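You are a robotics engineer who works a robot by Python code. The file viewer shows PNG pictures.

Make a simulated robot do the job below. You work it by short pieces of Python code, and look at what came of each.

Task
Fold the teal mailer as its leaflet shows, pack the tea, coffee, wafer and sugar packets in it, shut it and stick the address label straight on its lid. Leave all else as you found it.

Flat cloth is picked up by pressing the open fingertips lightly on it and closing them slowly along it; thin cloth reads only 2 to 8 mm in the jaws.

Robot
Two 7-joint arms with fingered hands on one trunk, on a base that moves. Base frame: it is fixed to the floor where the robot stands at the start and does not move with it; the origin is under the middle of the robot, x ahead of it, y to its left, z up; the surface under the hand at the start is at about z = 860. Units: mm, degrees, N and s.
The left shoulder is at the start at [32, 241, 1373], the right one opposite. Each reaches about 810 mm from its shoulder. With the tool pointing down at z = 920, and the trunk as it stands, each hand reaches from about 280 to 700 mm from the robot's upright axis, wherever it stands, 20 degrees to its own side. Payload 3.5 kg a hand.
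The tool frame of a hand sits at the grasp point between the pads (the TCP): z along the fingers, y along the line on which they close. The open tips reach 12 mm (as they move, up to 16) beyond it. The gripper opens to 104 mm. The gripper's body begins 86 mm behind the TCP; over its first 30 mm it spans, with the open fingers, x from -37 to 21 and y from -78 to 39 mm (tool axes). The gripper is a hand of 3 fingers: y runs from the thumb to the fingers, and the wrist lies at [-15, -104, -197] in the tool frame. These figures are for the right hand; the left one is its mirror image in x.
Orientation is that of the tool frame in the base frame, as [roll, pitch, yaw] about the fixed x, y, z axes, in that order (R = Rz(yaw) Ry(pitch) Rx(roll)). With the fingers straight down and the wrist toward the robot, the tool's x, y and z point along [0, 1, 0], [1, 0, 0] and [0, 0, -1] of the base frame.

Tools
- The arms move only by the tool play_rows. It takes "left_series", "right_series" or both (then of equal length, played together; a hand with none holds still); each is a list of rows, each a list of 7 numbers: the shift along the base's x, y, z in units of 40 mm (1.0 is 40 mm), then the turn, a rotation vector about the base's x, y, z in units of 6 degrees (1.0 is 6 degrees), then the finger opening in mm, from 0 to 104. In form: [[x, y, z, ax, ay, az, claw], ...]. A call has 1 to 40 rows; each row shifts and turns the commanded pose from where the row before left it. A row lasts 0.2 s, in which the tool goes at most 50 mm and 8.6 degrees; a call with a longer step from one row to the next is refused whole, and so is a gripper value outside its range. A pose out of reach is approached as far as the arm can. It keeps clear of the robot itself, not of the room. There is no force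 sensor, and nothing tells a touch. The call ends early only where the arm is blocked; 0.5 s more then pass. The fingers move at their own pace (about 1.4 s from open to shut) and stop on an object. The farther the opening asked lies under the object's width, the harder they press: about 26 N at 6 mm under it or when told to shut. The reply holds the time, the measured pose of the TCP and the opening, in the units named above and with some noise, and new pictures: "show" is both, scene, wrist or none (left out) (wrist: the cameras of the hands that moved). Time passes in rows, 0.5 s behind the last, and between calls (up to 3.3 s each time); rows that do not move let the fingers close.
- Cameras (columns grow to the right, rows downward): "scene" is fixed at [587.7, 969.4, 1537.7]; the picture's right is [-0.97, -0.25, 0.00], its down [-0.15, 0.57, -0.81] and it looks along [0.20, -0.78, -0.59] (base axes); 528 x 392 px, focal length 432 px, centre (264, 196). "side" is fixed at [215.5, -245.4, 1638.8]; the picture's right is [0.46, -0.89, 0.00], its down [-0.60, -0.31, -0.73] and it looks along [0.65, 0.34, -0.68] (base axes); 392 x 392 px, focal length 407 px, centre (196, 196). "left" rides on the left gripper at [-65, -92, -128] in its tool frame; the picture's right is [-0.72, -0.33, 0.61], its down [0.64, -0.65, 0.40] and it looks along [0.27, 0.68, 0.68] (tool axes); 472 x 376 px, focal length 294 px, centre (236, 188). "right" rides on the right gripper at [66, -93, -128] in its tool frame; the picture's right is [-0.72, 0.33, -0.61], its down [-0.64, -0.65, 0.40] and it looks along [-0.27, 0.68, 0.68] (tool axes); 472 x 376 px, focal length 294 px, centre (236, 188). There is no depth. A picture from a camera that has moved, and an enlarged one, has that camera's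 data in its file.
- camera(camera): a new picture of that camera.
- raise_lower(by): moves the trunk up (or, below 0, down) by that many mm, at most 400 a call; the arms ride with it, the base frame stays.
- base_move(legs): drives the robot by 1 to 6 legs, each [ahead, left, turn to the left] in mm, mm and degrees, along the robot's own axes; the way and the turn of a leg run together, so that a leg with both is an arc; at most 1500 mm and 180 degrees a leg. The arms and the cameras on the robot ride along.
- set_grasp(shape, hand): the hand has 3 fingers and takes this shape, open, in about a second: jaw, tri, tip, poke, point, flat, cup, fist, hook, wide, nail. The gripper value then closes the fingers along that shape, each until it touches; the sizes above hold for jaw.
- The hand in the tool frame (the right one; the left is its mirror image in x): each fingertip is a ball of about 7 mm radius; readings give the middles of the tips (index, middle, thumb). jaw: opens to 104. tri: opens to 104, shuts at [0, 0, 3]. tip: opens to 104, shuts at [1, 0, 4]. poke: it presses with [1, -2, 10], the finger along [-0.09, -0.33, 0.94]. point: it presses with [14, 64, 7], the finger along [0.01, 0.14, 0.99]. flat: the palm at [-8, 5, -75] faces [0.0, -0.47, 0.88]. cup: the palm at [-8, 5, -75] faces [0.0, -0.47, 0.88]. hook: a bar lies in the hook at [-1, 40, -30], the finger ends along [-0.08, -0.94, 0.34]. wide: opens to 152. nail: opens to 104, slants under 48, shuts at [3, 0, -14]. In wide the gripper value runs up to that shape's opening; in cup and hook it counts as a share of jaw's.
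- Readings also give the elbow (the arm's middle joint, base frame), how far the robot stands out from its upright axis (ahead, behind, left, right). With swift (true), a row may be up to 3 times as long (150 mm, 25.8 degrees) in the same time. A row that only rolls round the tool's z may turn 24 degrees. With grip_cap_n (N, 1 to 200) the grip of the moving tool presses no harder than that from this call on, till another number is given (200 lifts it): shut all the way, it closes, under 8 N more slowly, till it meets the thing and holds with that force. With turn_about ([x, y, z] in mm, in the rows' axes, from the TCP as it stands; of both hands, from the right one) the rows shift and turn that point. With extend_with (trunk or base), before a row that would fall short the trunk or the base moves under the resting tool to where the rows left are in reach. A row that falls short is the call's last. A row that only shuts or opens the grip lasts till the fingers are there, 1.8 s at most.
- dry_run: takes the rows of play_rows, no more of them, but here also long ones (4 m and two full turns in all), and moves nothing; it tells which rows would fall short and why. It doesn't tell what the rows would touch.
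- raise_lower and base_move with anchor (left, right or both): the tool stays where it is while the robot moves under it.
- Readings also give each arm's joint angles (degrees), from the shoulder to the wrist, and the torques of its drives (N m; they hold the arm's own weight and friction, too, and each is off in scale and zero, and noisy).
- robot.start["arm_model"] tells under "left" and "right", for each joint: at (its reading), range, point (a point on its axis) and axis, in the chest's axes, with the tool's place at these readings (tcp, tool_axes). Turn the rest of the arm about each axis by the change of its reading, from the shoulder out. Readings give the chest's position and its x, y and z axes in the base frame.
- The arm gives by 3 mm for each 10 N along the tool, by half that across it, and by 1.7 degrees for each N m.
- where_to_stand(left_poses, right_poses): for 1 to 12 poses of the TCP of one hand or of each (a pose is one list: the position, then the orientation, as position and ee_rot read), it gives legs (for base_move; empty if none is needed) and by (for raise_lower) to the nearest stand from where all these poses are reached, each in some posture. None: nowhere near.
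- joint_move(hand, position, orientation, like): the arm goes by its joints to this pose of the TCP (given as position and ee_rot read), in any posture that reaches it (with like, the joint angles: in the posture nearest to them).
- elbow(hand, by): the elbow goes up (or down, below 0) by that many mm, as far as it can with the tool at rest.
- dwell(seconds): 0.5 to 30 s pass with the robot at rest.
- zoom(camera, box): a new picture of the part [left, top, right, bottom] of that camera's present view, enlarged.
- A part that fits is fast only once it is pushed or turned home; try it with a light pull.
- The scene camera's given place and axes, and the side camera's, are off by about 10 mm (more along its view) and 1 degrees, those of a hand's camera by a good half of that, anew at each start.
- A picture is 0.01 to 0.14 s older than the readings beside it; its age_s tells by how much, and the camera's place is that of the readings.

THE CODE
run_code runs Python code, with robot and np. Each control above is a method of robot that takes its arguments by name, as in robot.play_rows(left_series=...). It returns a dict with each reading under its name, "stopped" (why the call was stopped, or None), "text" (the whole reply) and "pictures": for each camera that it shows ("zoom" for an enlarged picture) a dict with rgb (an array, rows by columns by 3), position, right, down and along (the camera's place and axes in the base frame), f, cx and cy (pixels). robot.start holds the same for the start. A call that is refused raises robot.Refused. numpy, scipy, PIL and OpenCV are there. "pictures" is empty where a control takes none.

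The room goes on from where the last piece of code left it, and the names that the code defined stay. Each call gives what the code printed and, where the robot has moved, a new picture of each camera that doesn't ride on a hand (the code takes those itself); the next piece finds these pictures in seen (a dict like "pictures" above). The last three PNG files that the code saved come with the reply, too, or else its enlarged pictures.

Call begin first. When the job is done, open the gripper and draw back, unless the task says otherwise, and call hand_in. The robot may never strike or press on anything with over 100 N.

Request:
begin()

```text
The code runs in /workdir/runs/start0.
time: 0.0
left_position: [395.2, 107.4, 1112.0]
left_ee_rot: [-179.9, 0.0, 90.0]
left_finger_gap: 103.8
left_shape: jaw
left_fingertips: [[-5.7, 58.8, 3.3], [10.5, 58.7, 3.5], [-0.3, -59.3, 2.0]]
left_joint angles: [22.0, 4.2, -30.2, 131.4, -5.4, -114.5, 27.9]
left_joint torques: [7.13, -0.26, 1.29, 3.35, -0.17, 0.68, 0.14]
left_elbow: [157.4, 249.4, 1099.0]
right_position: [457.8, -180.6, 1118.8]
right_ee_rot: [180.0, 0.0, 90.0]
right_finger_gap: 103.4
right_shape: jaw
right_fingertips: [[6.5, 58.5, 2.7], [-11.2, 58.7, 3.8], [-0.2, -58.9, 1.6]]
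right_joint angles: [29.8, 19.1, -22.8, 122.7, 14.3, -106.1, 30.3]
right_joint torques: [12.27, 1.19, 1.92, 4.18, -0.22, 0.48, 0.09]
right_elbow: [191.2, -329.1, 1128.5]
trunk travel left (down, up): [-467.0, 287.0]
robot x, y, heading: [3.1, 0.9, 0.1]
stands out: [533.0, 240.0, 318.0, 396.0]
chest position: [10.8, -0.4, 1372.8]
chest axes: [[0.9995, 0.0, -0.0327], [0.0, 1.0, 0.0], [0.0327, 0.0, 0.9995]]
at 0 s; pictures: scene, side
```

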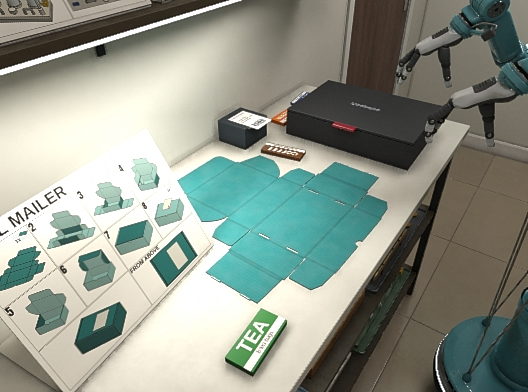

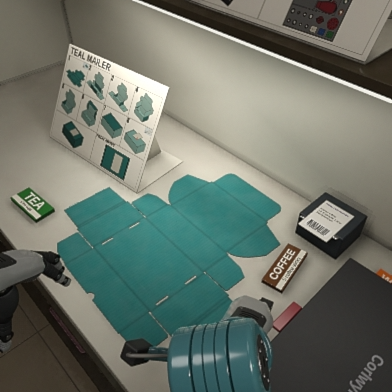

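```python
from PIL import Image
import cv2
def save(p,name,scale=1):
    im=Image.fromarray(p['rgb'] if isinstance(p,dict) else p)
    if scale!=1: im=im.resize((int(im.width*scale),int(im.height*scale)),Image.LANCZOS)
    im.save(name)
z=robot.zoom(camera='side',box=[45,35,185,195]); 
print(z['text']); print({k:v for k,v in z['pictures']['zoom'].items() if k!='rgb'}, z['pictures']['zoom']['rgb'].shape)
save(z['pictures']['zoom'],'a.png')
z=robot.zoom(camera='scene',box=[0,125,215,385]); save(z['pictures']['zoom'],'b.png')
print(robot.start.keys()); print(robot.start['arm_model'])
```

```text
2.45 times; it has an f, cx and cy of its own
{'position': array([ 215.5, -245.4, 1638.8]), 'right': array([ 0.4613, -0.8873,  0.    ]), 'down': array([-0.6031, -0.3135, -0.7335]), 'along': array([ 0.6508,  0.3383, -0.6797]), 'f': 997.3, 'cx': 394.5, 'cy': 394.5, 'age_s': 0.097} (392, 392, 3)
dict_keys(['stopped', 'text', 'time', 'left_position', 'left_ee_rot', 'left_finger_gap', 'left_shape', 'left_fingertips', 'left_joint angles', 'left_joint torques', 'left_elbow', 'right_position', 'right_ee_rot', 'right_finger_gap', 'right_shape', 'right_fingertips', 'right_joint angles', 'right_joint torques', 'right_elbow', 'trunk travel left (down, up)', 'robot x, y, heading', 'stands out', 'chest position', 'chest axes', 'pictures', 'arm_model'])
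{'left': {'at': [21.96, 4.24, -30.17, 131.36, -5.38, -114.53, 27.85], 'range': [[-66.0, 170.0], [-23.0, 147.0], [-147.0, 147.0], [2.0, 144.0], [-164.0, 164.0], [-115.0, 115.0], [-172.0, 172.0]], 'point': [[20.0, 173.5, 0.0], [20.0, 240.5, 0.0], [53.7, 247.2, -83.7], [155.9, 248.4, -270.7], [212.0, 202.6, -211.4], [281.3, 122.1, -54.6], [315.8, 122.2, -97.4]], 'axis': [[0.0, -1.0, 0.0], [0.9275, 0.0, 0.3739], [-0.3729, -0.0739, 0.9249], [-0.4423, -0.8621, -0.2472], [-0.3658, 0.4251, -0.828], [-0.3635, -0.8842, -0.2933], [-0.6275, -0.0003, 0.7786]], 'slides': [False, False, False, False, False, False, False], 'tcp': [392.1, 107.1, -248.4], 'tool_axes': [[-0.0003, 1.0, 0.0002], [0.9995, 0.0002, 0.0326], [0.0326, 0.0002, -0.9995]]}, 'right': {'at': [29.84, 19.1, -22.8, 122.73, 14.31, -106.12, 30.29], 'range': [[-66.0, 170.0], [-23.0, 147.0], [-147.0, 147.0], [2.0, 144.0], [-164.0, 164.0], [-115.0, 115.0], [-172.0, 172.0]], 'point': [[20.0, -173.5, 0.0], [20.0, -240.5, 0.0], [62.5, -270.1, -74.2], [186.6, -328.7, -237.2], [253.4, -287.7, -186.0], [342.6, -195.9, -46.5], [377.1, -195.9, -89.4]], 'axis': [[0.0, -1.0, 0.0], [-0.8674, 0.0, -0.4976], [0.4702, -0.3273, -0.8197], [0.186, -0.8711, 0.4545], [0.4715, 0.485, 0.7365], [0.3933, -0.8632, 0.3166], [0.6273, 0.0002, -0.7788]], 'slides': [False, False, False, False, False, False, False], 'tcp': [453.4, -180.8, -240.3], 'tool_axes': [[-0.0006, 1.0, -0.0003], [0.9995, 0.0007, 0.0323], [0.0323, -0.0002, -0.9995]]}}
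at 0 s; pictures: a.png, b.png
```

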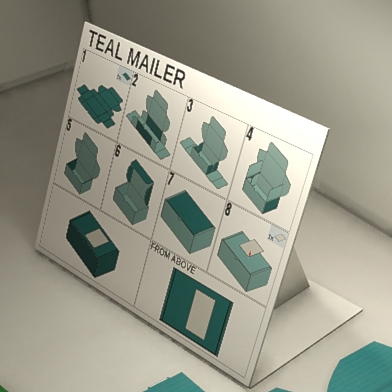

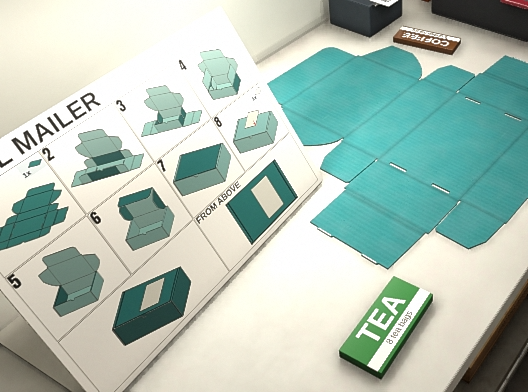

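```python
def Z(cam,box,name=None,scale=1):
    z=robot.zoom(camera=cam,box=list(box))['pictures']['zoom']
    if name: save(z,name,scale)
    return z
def tile(ims,cols):
    ims=[i['rgb'] if isinstance(i,dict) else i for i in ims]
    h=max(i.shape[0] for i in ims); w=max(i.shape[1] for i in ims)
    rows=(len(ims)+cols-1)//cols
    o=np.zeros((rows*h,cols*w,3),np.uint8)
    for k,i in enumerate(ims): o[k//cols*h:k//cols*h+i.shape[0],k%cols*w:k%cols*w+i.shape[1]]=i
    return o
a=[Z('scene',b) for b in [(0,225,88,290),(30,190,118,255),(80,155,168,220),(110,150,198,215)]]
save(tile(a,2),'a.png')
a=[Z('scene',b) for b in [(0,275,88,340),(60,235,148,300),(105,195,193,260),(125,225,213,300)]]
save(tile(a,2),'b.png')
a=[Z('side',b) for b in [(62,50,127,115),(105,65,170,130),(52,85,117,150),(95,105,160,185)]]
save(tile(a,2),'c.png')
```

```text
at 0 s; pictures: a.png, b.png, c.png
```

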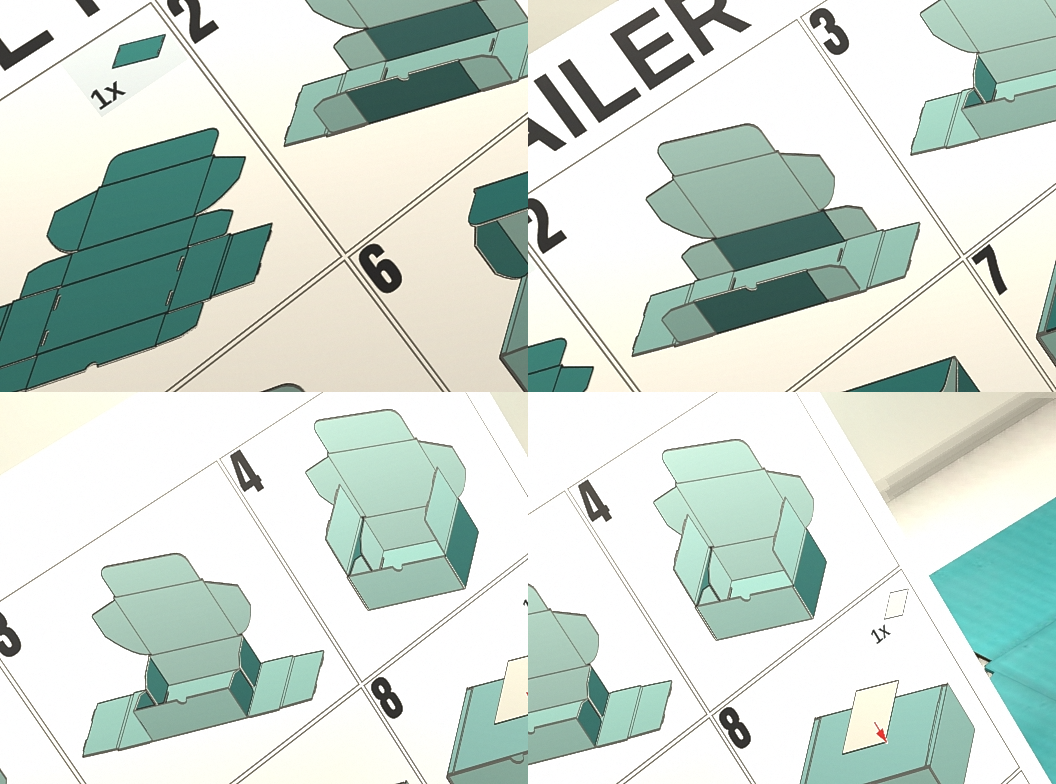

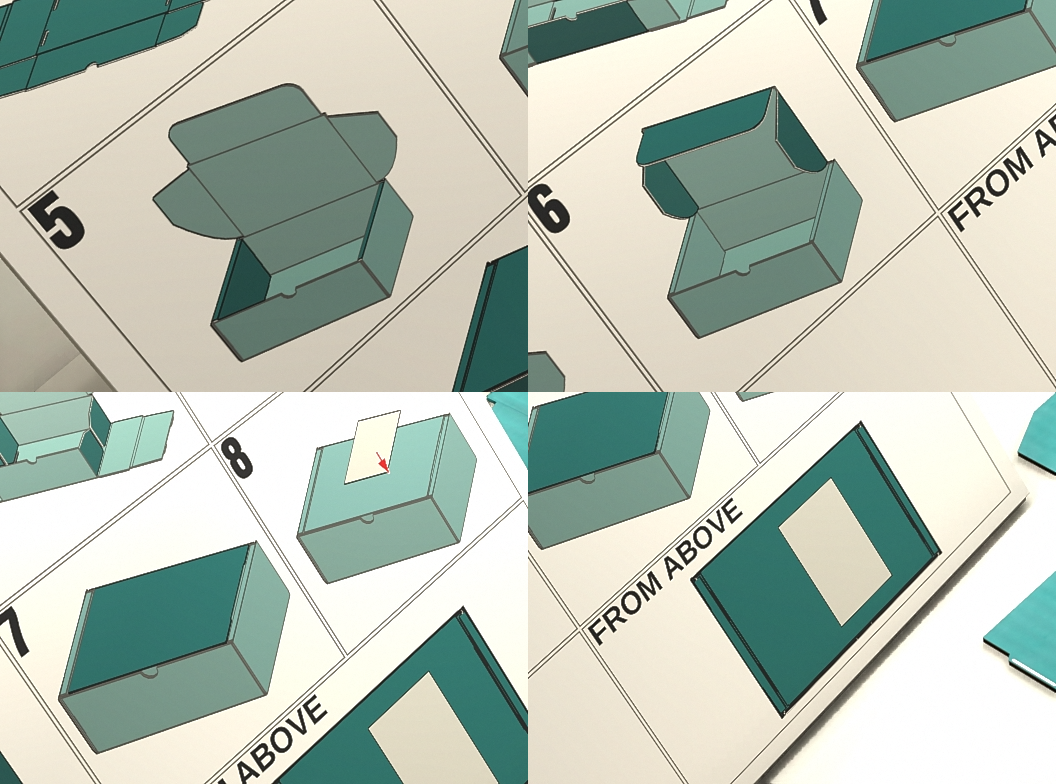

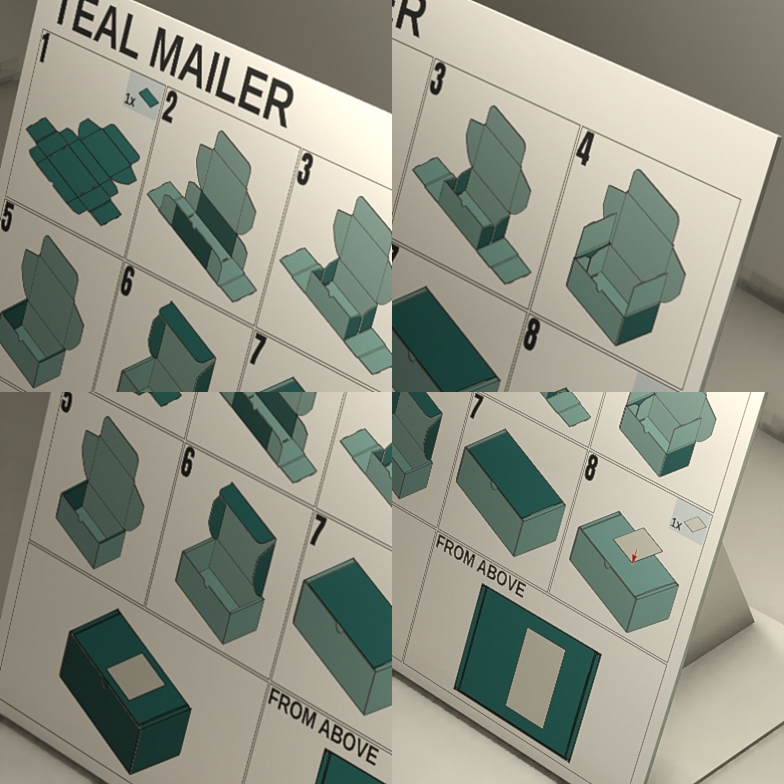

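```python
zs1=Z('scene',(170,145,400,315),'a.png',2)
zs2=Z('side',(50,150,290,390),'b.png',2.5)
a=[Z('scene',(205,85,325,175)),Z('side',(250,180,392,322)),Z('scene',(200,295,330,392)),Z('side',(290,185,375,270))]
save(tile(a,2),'c.png')
```

```text
at 0 s; pictures: a.png, b.png, c.png
```

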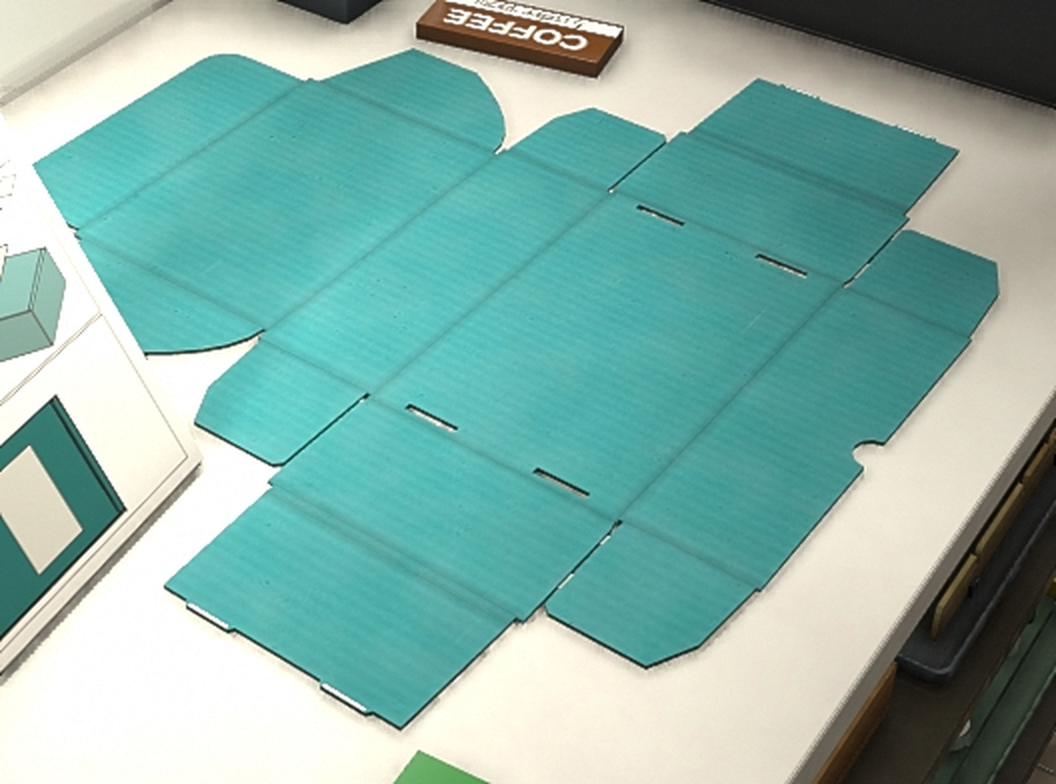

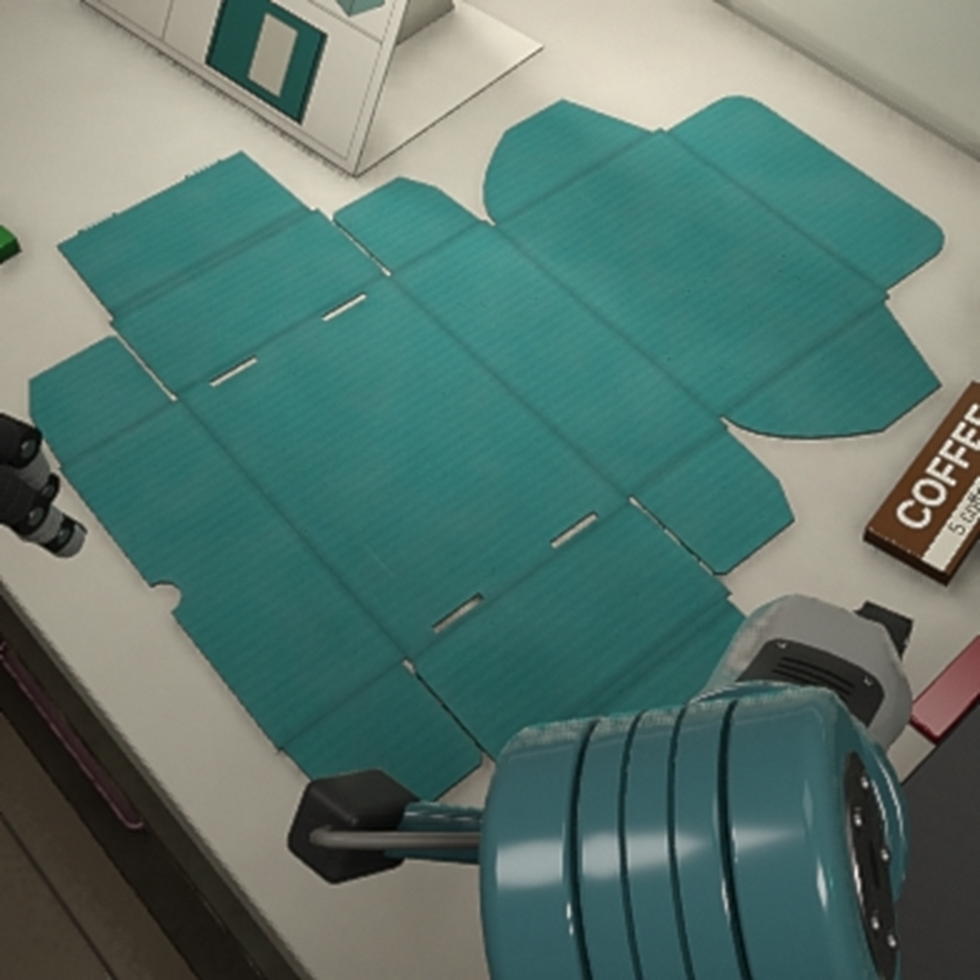

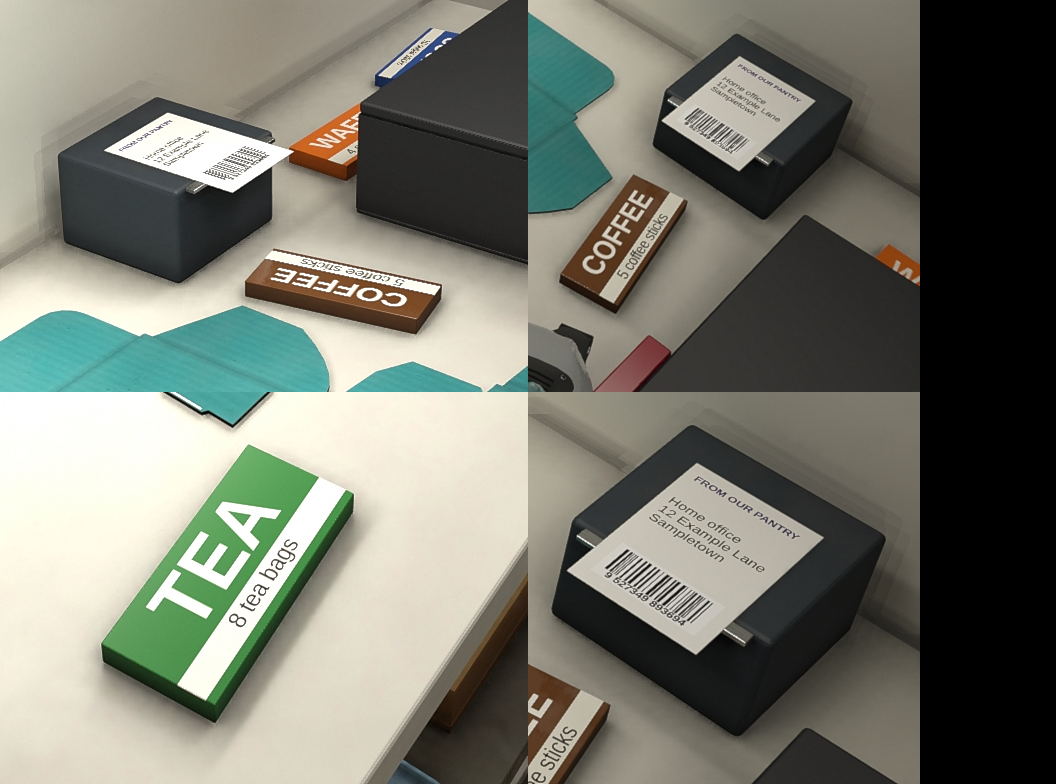

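```python
from scipy.spatial.transform import Rotation as Rot
np.set_printoptions(precision=1,suppress=True,linewidth=150)
def ray(p,u,v):
    d=np.array(p['along'])+np.array(p['right'])*(u-p['cx'])/p['f']+np.array(p['down'])*(v-p['cy'])/p['f']
    return np.array(p['position'],float),d/np.linalg.norm(d)
def onz(p,u,v,z):
    o,d=ray(p,u,v); return o+d*(z-o[2])/d[2]
def proj(p,X):
    X=np.asarray(X,float)-np.array(p['position'])
    w=X@np.array(p['along'])
    return np.stack([p['cx']+p['f']*(X@np.array(p['right']))/w,p['cy']+p['f']*(X@np.array(p['down']))/w],-1)
def tri(*obs):
    A=np.zeros((3,3));b=np.zeros(3);rs=[]
    for p,u,v in obs:
        o,d=ray(p,u,v);M=np.eye(3)-np.outer(d,d);A+=M;b+=M@o;rs.append((o,M))
    X=np.linalg.solve(A,b)
    return X,max(np.linalg.norm(M@(X-o)) for o,M in rs)
def top(p,x0,x1,y0,y1,z,s=1.5,grid=50):
    # picture: up=+x, left=+y
    xs=np.arange(x1,x0,-1/s); ys=np.arange(y1,y0,-1/s)
    X,Y=np.meshgrid(xs,ys,indexing='ij')
    uv=proj(p,np.stack([X,Y,np.full_like(X,z)],-1)).astype(np.float32)
    im=cv2.remap(np.ascontiguousarray(p['rgb']),uv[...,0]-0.5,uv[...,1]-0.5,cv2.INTER_CUBIC)
    if grid:
        ov=im.copy()
        for x in np.arange(np.ceil(x0/grid)*grid,x1,grid):
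            r=int(round((x1-x)*s)); cv2.line(ov,(0,r),(im.shape[1],r),(255,0,0),1); cv2.putText(im,str(int(x)),(2,r-2),0,0.4,(255,255,0),1);cv2.putText(ov,str(int(x)),(2,r-2),0,0.4,(255,255,0),1)
        for y in np.arange(np.ceil(y0/grid)*grid,y1,grid):
            c=int(round((y1-y)*s)); cv2.line(ov,(c,0),(c,im.shape[0]),(255,0,0),1); cv2.putText(im,str(int(y)),(c+2,12),0,0.4,(255,255,0),1);cv2.putText(ov,str(int(y)),(c+2,12),0,0.4,(255,255,0),1)
        im=cv2.addWeighted(im,0.7,ov,0.3,0)
    return im
pairs={'baseFL':((619,523),(175,398)),'baseBL':((367,395),(389,273)),'baseBR':((611,191),(632,500)),'baseFR':((846,286),(407,662)),
'Lfront':((401,727),(58,245)),'Lback':((164,585),(242,152)),'lidR':((310,79),(888,293)),'notchL':((864,470),(150,584)),'wingR':((414,48),(941,385))}
for k,(a,b) in pairs.items():
    X,e=tri((zs1,a[0]/2,a[1]/2),(zs2,b[0]/2.5,b[1]/2.5)); print(k,X,round(e,1),onz(zs1,a[0]/2,a[1]/2,862),onz(zs2,b[0]/2.5,b[1]/2.5,862))
S0=robot.start['pictures']
save(top(S0['scene'],350,1100,-600,700,862,0.9),'a.png')
save(top(zs1,400,1000,-200,450,862,1.5),'b.png')
save(top(zs2,400,1000,-200,450,862,1.5),'c.png')
```

```text
baseFL [674.8 279.3 864.6] 0.6 [675.7 276.2 862. ] [675.7 281.  862. ]
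baseBL [819.3 220.4 866.7] 1.2 [819.7 216.2 862. ] [824.5 223.3 862. ]
baseBR [732.1   1.4 864.1] 1.9 [730.8   0.2 862. ] [735.7   2.  862. ]
baseFR [587.   59.9 863.1] 0.4 [586.7  58.8 862. ] [587.9  60.3 862. ]
Lfront [742.5 427.7 867.1] 0.7 [744.4 423.2 862. ] [745.1 432.1 862. ]
Lback [871.6 374.9 867.6] 0.5 [873.4 370.3 862. ] [877.1 379.5 862. ]
lidR [945.1 -72.5 868. ] 4.9 [943. -76. 862.] [957.5 -71.3 862. ]
notchL [563.9 210.  863.1] 0.6 [564.5 208.4 862. ] [563.8 210.7 862. ]
wingR [ 889.6 -127.2  867.2] 3.9 [ 887.9 -131.   862. ] [ 899.3 -126.8  862. ]
at 0 s; pictures: a.png, b.png, c.png
```

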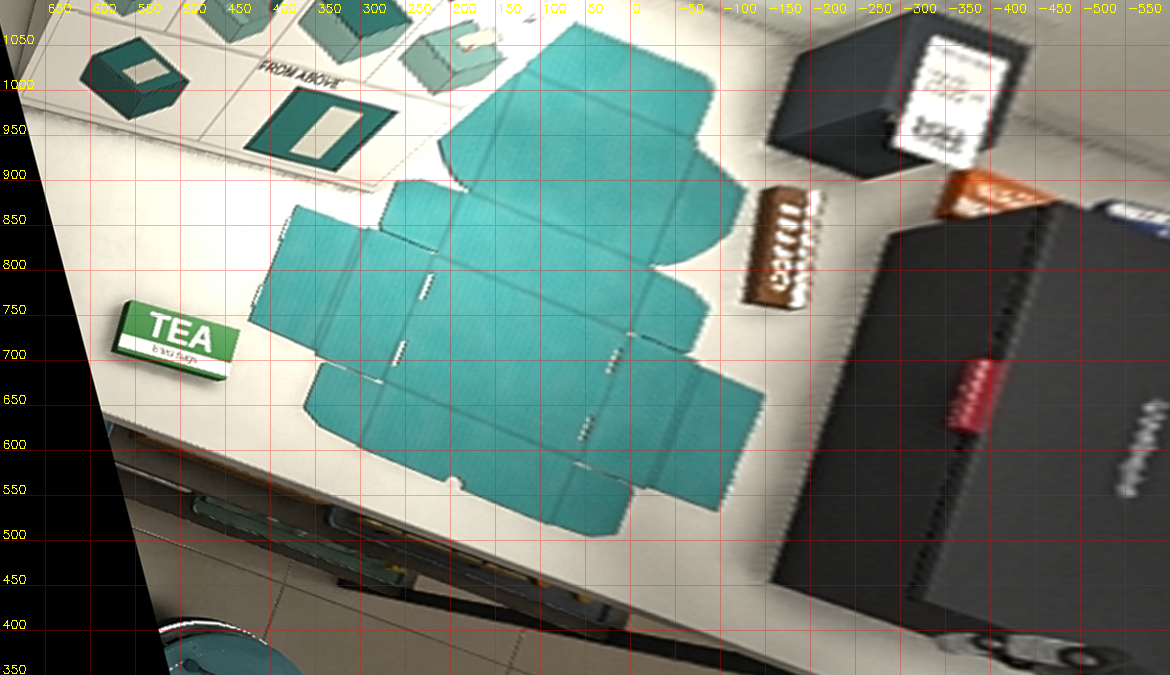

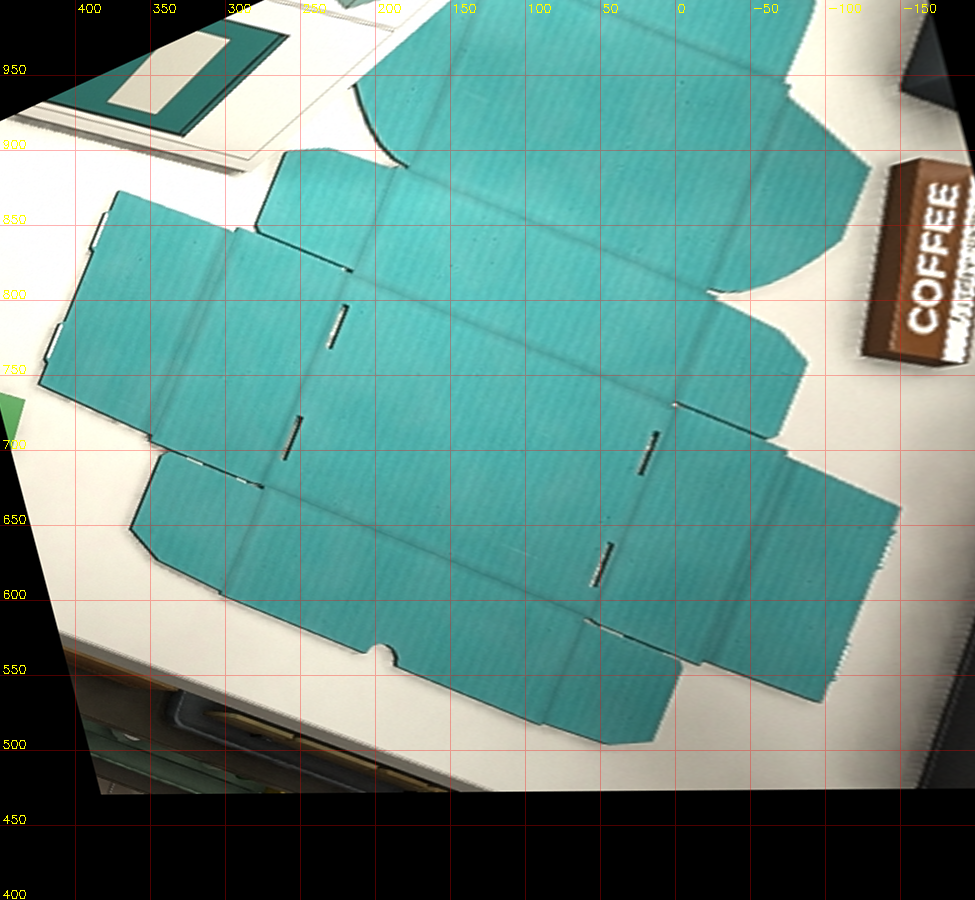

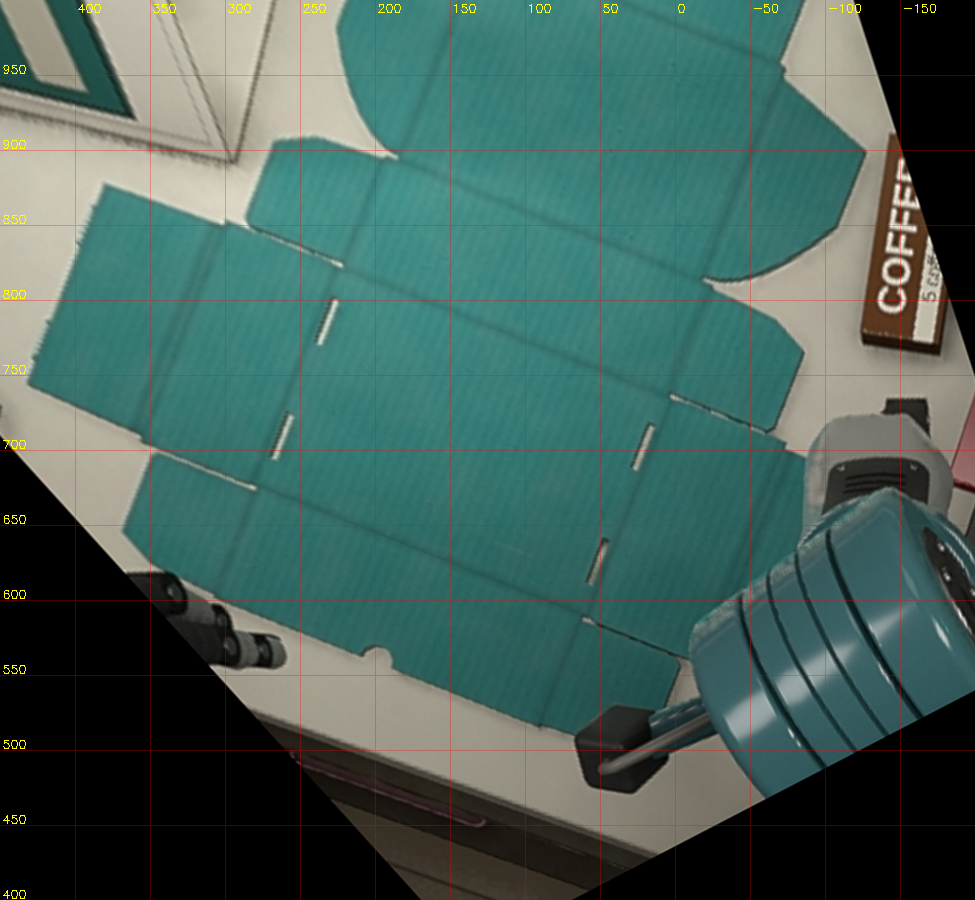

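```python
z1=Z('scene',(300,170,528,392),'a.png',1.5)
l=robot.camera(camera='left')['pictures']['left']; r=robot.camera(camera='right')['pictures']['right']
save(tile([l,r],2),'b.png',1.3)
a=[Z('scene',(0,0,300,150)),Z('side',(140,0,392,150))]
save(tile(a,2),'c.png')
for z in (0,100,200,300): print(z,onz(S0['scene'],436,360,z),onz(S0['scene'],480,318,z))
# shelf edge
for z in (1150,1200,1250,1300): print(z,onz(S0['scene'],0,72,z),onz(S0['scene'],270,3,z),onz(S0['side'],180,0,z),onz(S0['side'],392,100,z))
```

```text
0 [ 181.2 -176.3   -0. ] [ -16.  -439.2    0. ]
100 [ 207.6 -101.8  100. ] [  23.2 -347.6  100. ]
200 [234.1 -27.3 200. ] [  62.5 -256.   200. ]
300 [260.5  47.2 300. ] [ 101.8 -164.4  300. ]
1150 [1499.2  109.6 1150. ] [1027.2 -802.4 1150. ] [1597.1  539.1 1150. ] [1194.7 -259.8 1150. ]
1200 [1381.6  220.5 1200. ] [ 970.5 -573.9 1200. ] [1455.8  458.9 1200. ] [1094.5 -258.4 1200. ]
1250 [1264.1  331.4 1250. ] [ 913.8 -345.4 1250. ] [1314.5  378.6 1250. ] [ 994.4 -256.9 1250. ]
1300 [1146.5  442.3 1300. ] [ 857.1 -116.9 1300. ] [1173.2  298.4 1300. ] [ 894.2 -255.4 1300. ]
at 0 s; pictures: a.png, b.png, c.png
```

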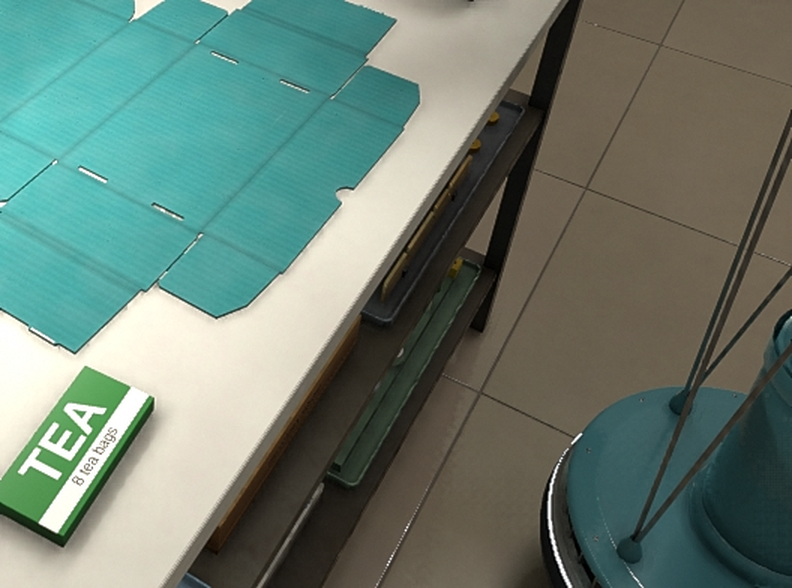

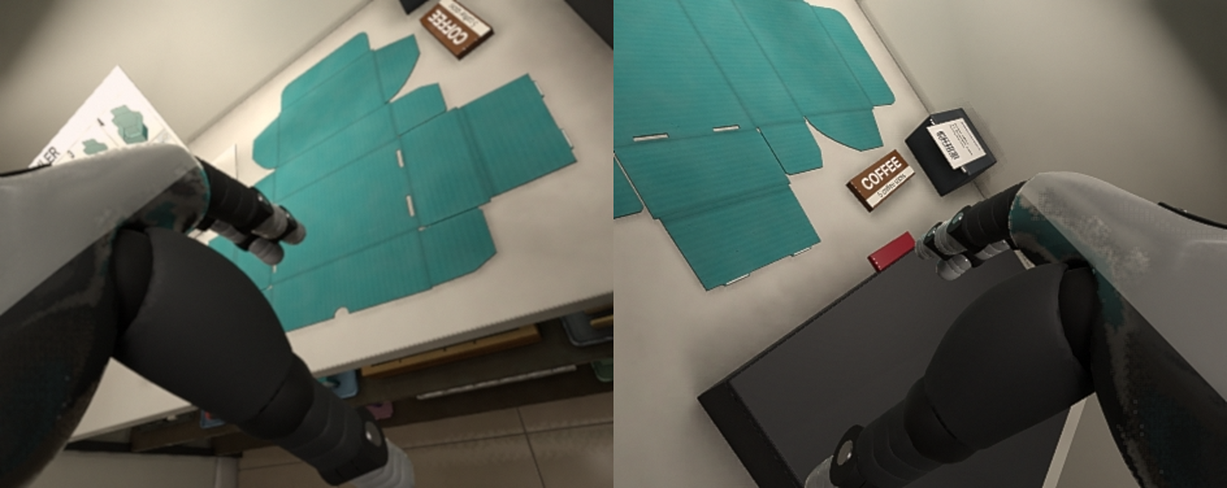

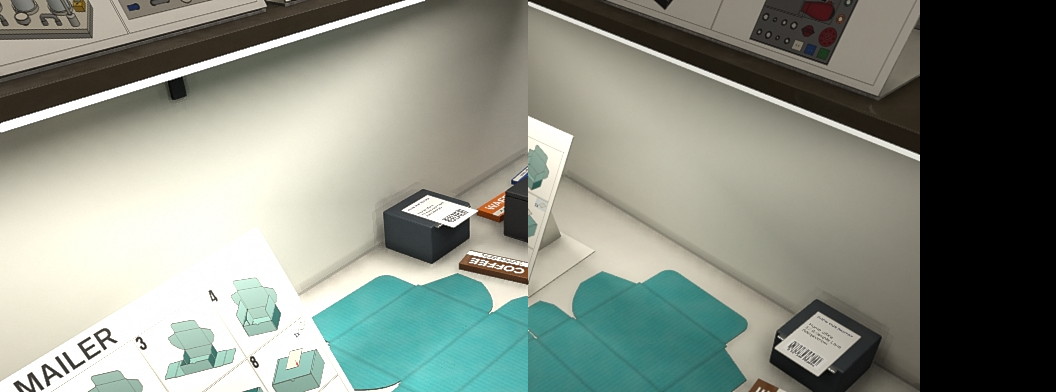

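```python
r=robot.base_move(legs=[[0,0,-20.5],[0,385,0],[100,0,0]])
print(r['text'])
```

```text
time: 4.6
left_position: [638.7, 287.5, 1111.9]
left_ee_rot: [-179.9, 0.0, 69.5]
left_finger_gap: 103.8
left_shape: jaw
left_fingertips: [[-5.7, 58.8, 3.3], [10.5, 58.7, 3.5], [-0.3, -59.3, 2.0]]
left_joint angles: [22.0, 4.2, -30.2, 131.4, -5.4, -114.5, 27.9]
left_joint torques: [7.78, 0.04, 1.3, 3.24, -0.11, 0.63, 0.08]
left_elbow: [467.0, 500.4, 1097.8]
right_position: [595.1, -4.1, 1118.1]
right_ee_rot: [-179.9, 0.0, 69.5]
right_finger_gap: 103.4
right_shape: jaw
right_fingertips: [[6.5, 58.5, 2.7], [-11.2, 58.7, 3.8], [-0.2, -58.9, 1.6]]
right_joint angles: [29.8, 19.1, -22.8, 122.7, 14.3, -106.1, 30.3]
right_joint torques: [12.49, 1.5, 1.99, 3.99, -0.16, 0.45, 0.09]
right_elbow: [293.8, -51.1, 1131.6]
trunk travel left (down, up): [-467.0, 287.0]
robot x, y, heading: [229.1, 329.3, -20.3]
stands out: [534.0, 240.0, 318.0, 396.0]
chest position: [241.2, 321.6, 1373.2]
chest axes: [[0.9362, -0.3499, -0.0336], [0.3501, 0.9367, 0.0002], [0.0314, -0.0119, 0.9994]]
at 5 s; pictures: scene, side
```

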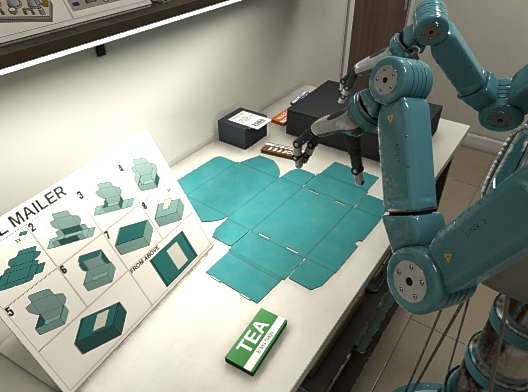

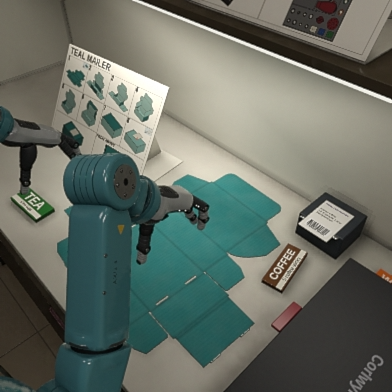

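```python
from scipy.spatial.transform import Slerp
def Rz(a): return Rot.from_euler('z',a,degrees=True).as_matrix()
def Rx(a): return Rot.from_euler('x',a,degrees=True).as_matrix()
def Ry(a): return Rot.from_euler('y',a,degrees=True).as_matrix()
WO=np.array([703.5,140,860.]); WR=Rz(-21.8)
def w2b(p): return np.asarray(p,float)@WR.T+WO
def b2w(p): return (np.asarray(p,float)-WO)@WR
R0=np.array([[0,1,0],[1,0,0],[0,0,-1.]])
def eul(e): return Rot.from_euler('xyz',e,degrees=True).as_matrix()
def toeul(R): return list(Rot.from_matrix(R).as_euler('xyz',degrees=True))
last=r
cmd={}
def meas(h,r=None):
    r=r or last
    return b2w(r[h+'_position']),WR.T@eul(r[h+'_ee_rot'])
def sync(h=None,r=None):
    for k in ([h] if h else ['left','right']):
        p,R=meas(k,r); g=cmd[k][2] if k in cmd else 104
        cmd[k]=[p,R,g]
sync()
def rv(R): return Rot.from_matrix(R).as_rotvec(degrees=True)
def status(hs=('left','right')):
    for h in hs:
        p,R=meas(h)
        print(h,'p',p,'err',p-cmd[h][0],'rerr',rv(R@cmd[h][1].T),'gap',last[h+'_finger_gap'],'J',np.array(last[h+'_joint angles']).round(0))
    if last.get('stopped'): print('STOPPED',last['stopped'])
def path(h,wps,step=25,astep=7):
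    # wps: list of (p,R,g[,n]); returns list of poses
    p,R,g=cmd[h]; out=[]
    for w in wps:
        p2=p if w[0] is None else np.array(w[0],float); R2=R if (len(w)<2 or w[1] is None) else w[1]; g2=g if (len(w)<3 or w[2] is None) else w[2]
        d=rv(R2@R.T)
        n=max(1,int(np.ceil(np.linalg.norm(p2-p)/step-1e-6)),int(np.ceil(np.linalg.norm(d)/astep-1e-6)))
        if len(w)>3: n=max(w[3],int(np.ceil(np.linalg.norm(p2-p)/48)),int(np.ceil(np.linalg.norm(d)/8.4)))
        for i in range(1,n+1):
            t=i/n; out.append((p+(p2-p)*t,Rot.from_rotvec(d*t,degrees=True).as_matrix()@R,g+(g2-g)*t))
        p,R,g=p2,R2,g2
    return out
def rows_of(h,poses):
    p,R,g=cmd[h]; rows=[]
    for p2,R2,g2 in poses:
        rows.append([float(x) for x in list(WR@(p2-p)/40)+list(WR@rv(R2@R.T)/6)+[g2]]); p,R=p2,R2
    return rows
def play(L=None,Rr=None,quiet=False,**kw):
    global last
    P={h:list(x) for h,x in (('left',L),('right',Rr)) if x}
    n=max(len(x) for x in P.values())
    for h in P: P[h]+= [P[h][-1]]*(n-len(P[h]))
    for i in range(0,n,40):
        a={h+'_series':rows_of(h,P[h][i:i+40]) for h in P}
        last=robot.play_rows(**a,**kw)
        for h in P: cmd[h]=list(P[h][min(i+40,n)-1])
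        if last.get('stopped'):
            print(last['text'][:600]); status(P.keys())
            for h in P: sync(h)
            raise RuntimeError('stopped: '+str(last['stopped']))
    if not quiet: status(P.keys())
    return last
def go(h,*wps,step=25,astep=7,**kw):
    ps=path(h,wps,step,astep)
    return play(L=ps,**kw) if h=='left' else play(Rr=ps,**kw)
def go2(lw,rw,step=25,astep=7,**kw):
    return play(L=path('left',lw,step,astep),Rr=path('right',rw,step,astep),**kw)
def dry(h,*wps):
    ps=path(h,wps,100,20)
    r=robot.dry_run(**{h+'_series':rows_of(h,ps)}); return r['text']
def shape(h,s):
    global last
    last=robot.set_grasp(shape=s,hand=h); cmd[h][2]=152 if s=='wide' else 104
    print(h,s,last[h+'_fingertips'],last[h+'_finger_gap'])
def cam(c): return robot.camera(camera=c)['pictures'][c]
status()
print(b2w([229.1,329.3,860]))
go2([([-60,200,230],R0)],[([-60,-120,230],R0)])
print(last['text'])
```

```text
left p [-114.9  112.9  251.9] err [0. 0. 0.] rerr [0. 0. 0.] gap 103.8 J [  22.    4.  -30.  131.   -5. -114.   28.]
right p [ -47.1 -174.1  258.1] err [0. 0. 0.] rerr [0. 0. 0.] gap 103.4 J [  30.   19.  -23.  123.   14. -106.   30.]
[-510.8   -0.4    0. ]
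left p [-60.5 200.5 230.2] err [-0.5  0.5  0.2] rerr [0.2 0.  0.2] gap 103.8 J [  24.   19.  -19.  123.   13. -101.   26.]
right p [ -60.9 -119.6  227.9] err [-0.9  0.4 -2.1] rerr [-0.1 -0.   0.4] gap 103.4 J [  27.   14.  -32.  121.    5. -104.   36.]
time: 6.1
left_position: [721.8, 348.6, 1090.2]
left_ee_rot: [-180.0, -0.2, 68.4]
left_finger_gap: 103.8
left_shape: jaw
left_fingertips: [[-5.7, 58.8, 3.3], [10.5, 58.7, 3.5], [-0.3, -59.3, 2.0]]
left_joint angles: [23.5, 18.9, -19.1, 122.6, 12.9, -101.0, 25.6]
left_joint torques: [8.03, 3.0, 2.03, 4.15, -0.21, 0.83, 0.21]
left_elbow: [497.0, 575.7, 1115.9]
right_position: [602.5, 51.6, 1087.9]
right_ee_rot: [-180.0, 0.1, 68.6]
right_finger_gap: 103.4
right_shape: jaw
right_fingertips: [[6.5, 58.5, 2.7], [-11.2, 58.7, 3.8], [-0.2, -58.9, 1.6]]
right_joint angles: [27.4, 13.7, -31.6, 121.1, 5.0, -104.4, 35.8]
right_joint torques: [11.83, -0.02, 1.83, 4.62, -0.26, 0.44, 0.09]
right_elbow: [295.3, -16.9, 1115.6]
left joints allow a turn about the tool's z of: [220.0, -50.0]
right joints allow a turn about the tool's z of: [30.0, -230.0]
trunk travel left (down, up): [-467.0, 287.0]
robot x, y, heading: [229.5, 329.2, -20.3]
stands out: [529.0, 240.0, 395.0, 364.0]
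chest position: [241.5, 321.9, 1374.9]
chest axes: [[0.9362, -0.3499, -0.0325], [0.3501, 0.9367, 0.0001], [0.0304, -0.0115, 0.9995]]
at 6 s; pictures: scene, side
```

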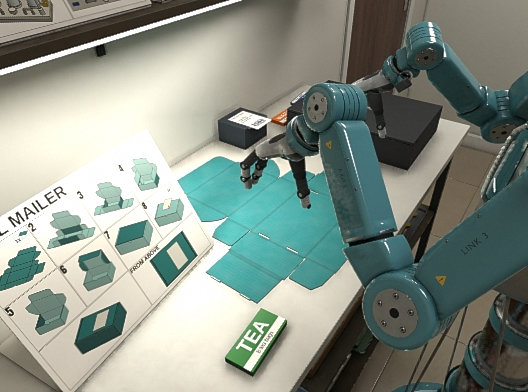

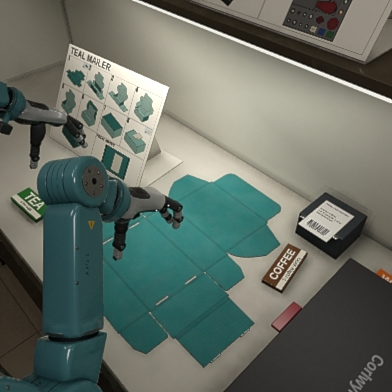

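```python
def look(c,X,half,name=None,scale=1):
    p=S0[c]; u,v=proj(p,w2b(X)); H,W=p['rgb'].shape[:2]
    hw=half*W/H
    u=min(max(u,hw),W-hw); v=min(max(v,half),H-half)
    return Z(c,(float(u-hw),float(v-half),float(u+hw),float(v+half)),name,scale)
ims=[];wr=[]
def snap():
    ims.append(look('scene',cmd['left'][0]+[-20,0,70],65)); wr.append(cam('left')); print('   ',last['left_shape'],last['left_finger_gap'],last['left_fingertips'])
snap()
go('left',(None,None,0,1),quiet=True); snap()
shape('left','nail'); go('left',(None,None,46,1),quiet=True); snap()
go('left',(None,None,0,1),quiet=True); snap()
shape('left','poke'); snap()
shape('left','point'); snap()
save(tile(ims,3),'a.png'); save(tile(wr,3),'b.png')
```

```text
jaw 103.8 [[-5.7, 58.8, 3.3], [10.5, 58.7, 3.5], [-0.3, -59.3, 2.0]]
    jaw 0.0 [[-6.0, 3.3, 4.0], [10.8, 2.2, 3.6], [0.5, -6.5, 3.5]]
left nail [[-0.3, 53.9, 4.1], [8.9, -4.2, -46.2], [0.6, -54.5, 3.7]] 93.7
    nail 45.2 [[-0.7, 30.7, -14.3], [8.8, -4.7, -47.2], [-1.6, -30.7, -14.2]]
    nail 0.0 [[-3.5, 4.9, -12.5], [8.8, -4.7, -47.2], [-2.6, -6.9, -14.5]]
left poke [[-0.4, 10.6, 6.5], [9.0, -4.4, -42.5], [-36.1, 40.3, -30.7]] 0.0
    poke 0.0 [[-0.4, 10.6, 6.5], [9.0, -4.4, -42.5], [-36.1, 40.3, -30.7]]
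left point [[-14.2, 65.9, -1.7], [9.4, -7.8, -52.4], [-17.5, 32.3, -26.2]] 0.0
    point 0.0 [[-14.2, 65.9, -1.7], [9.4, -7.8, -52.4], [-17.5, 32.3, -26.2]]
at 20 s; pictures: scene, side, a.png, b.png
```

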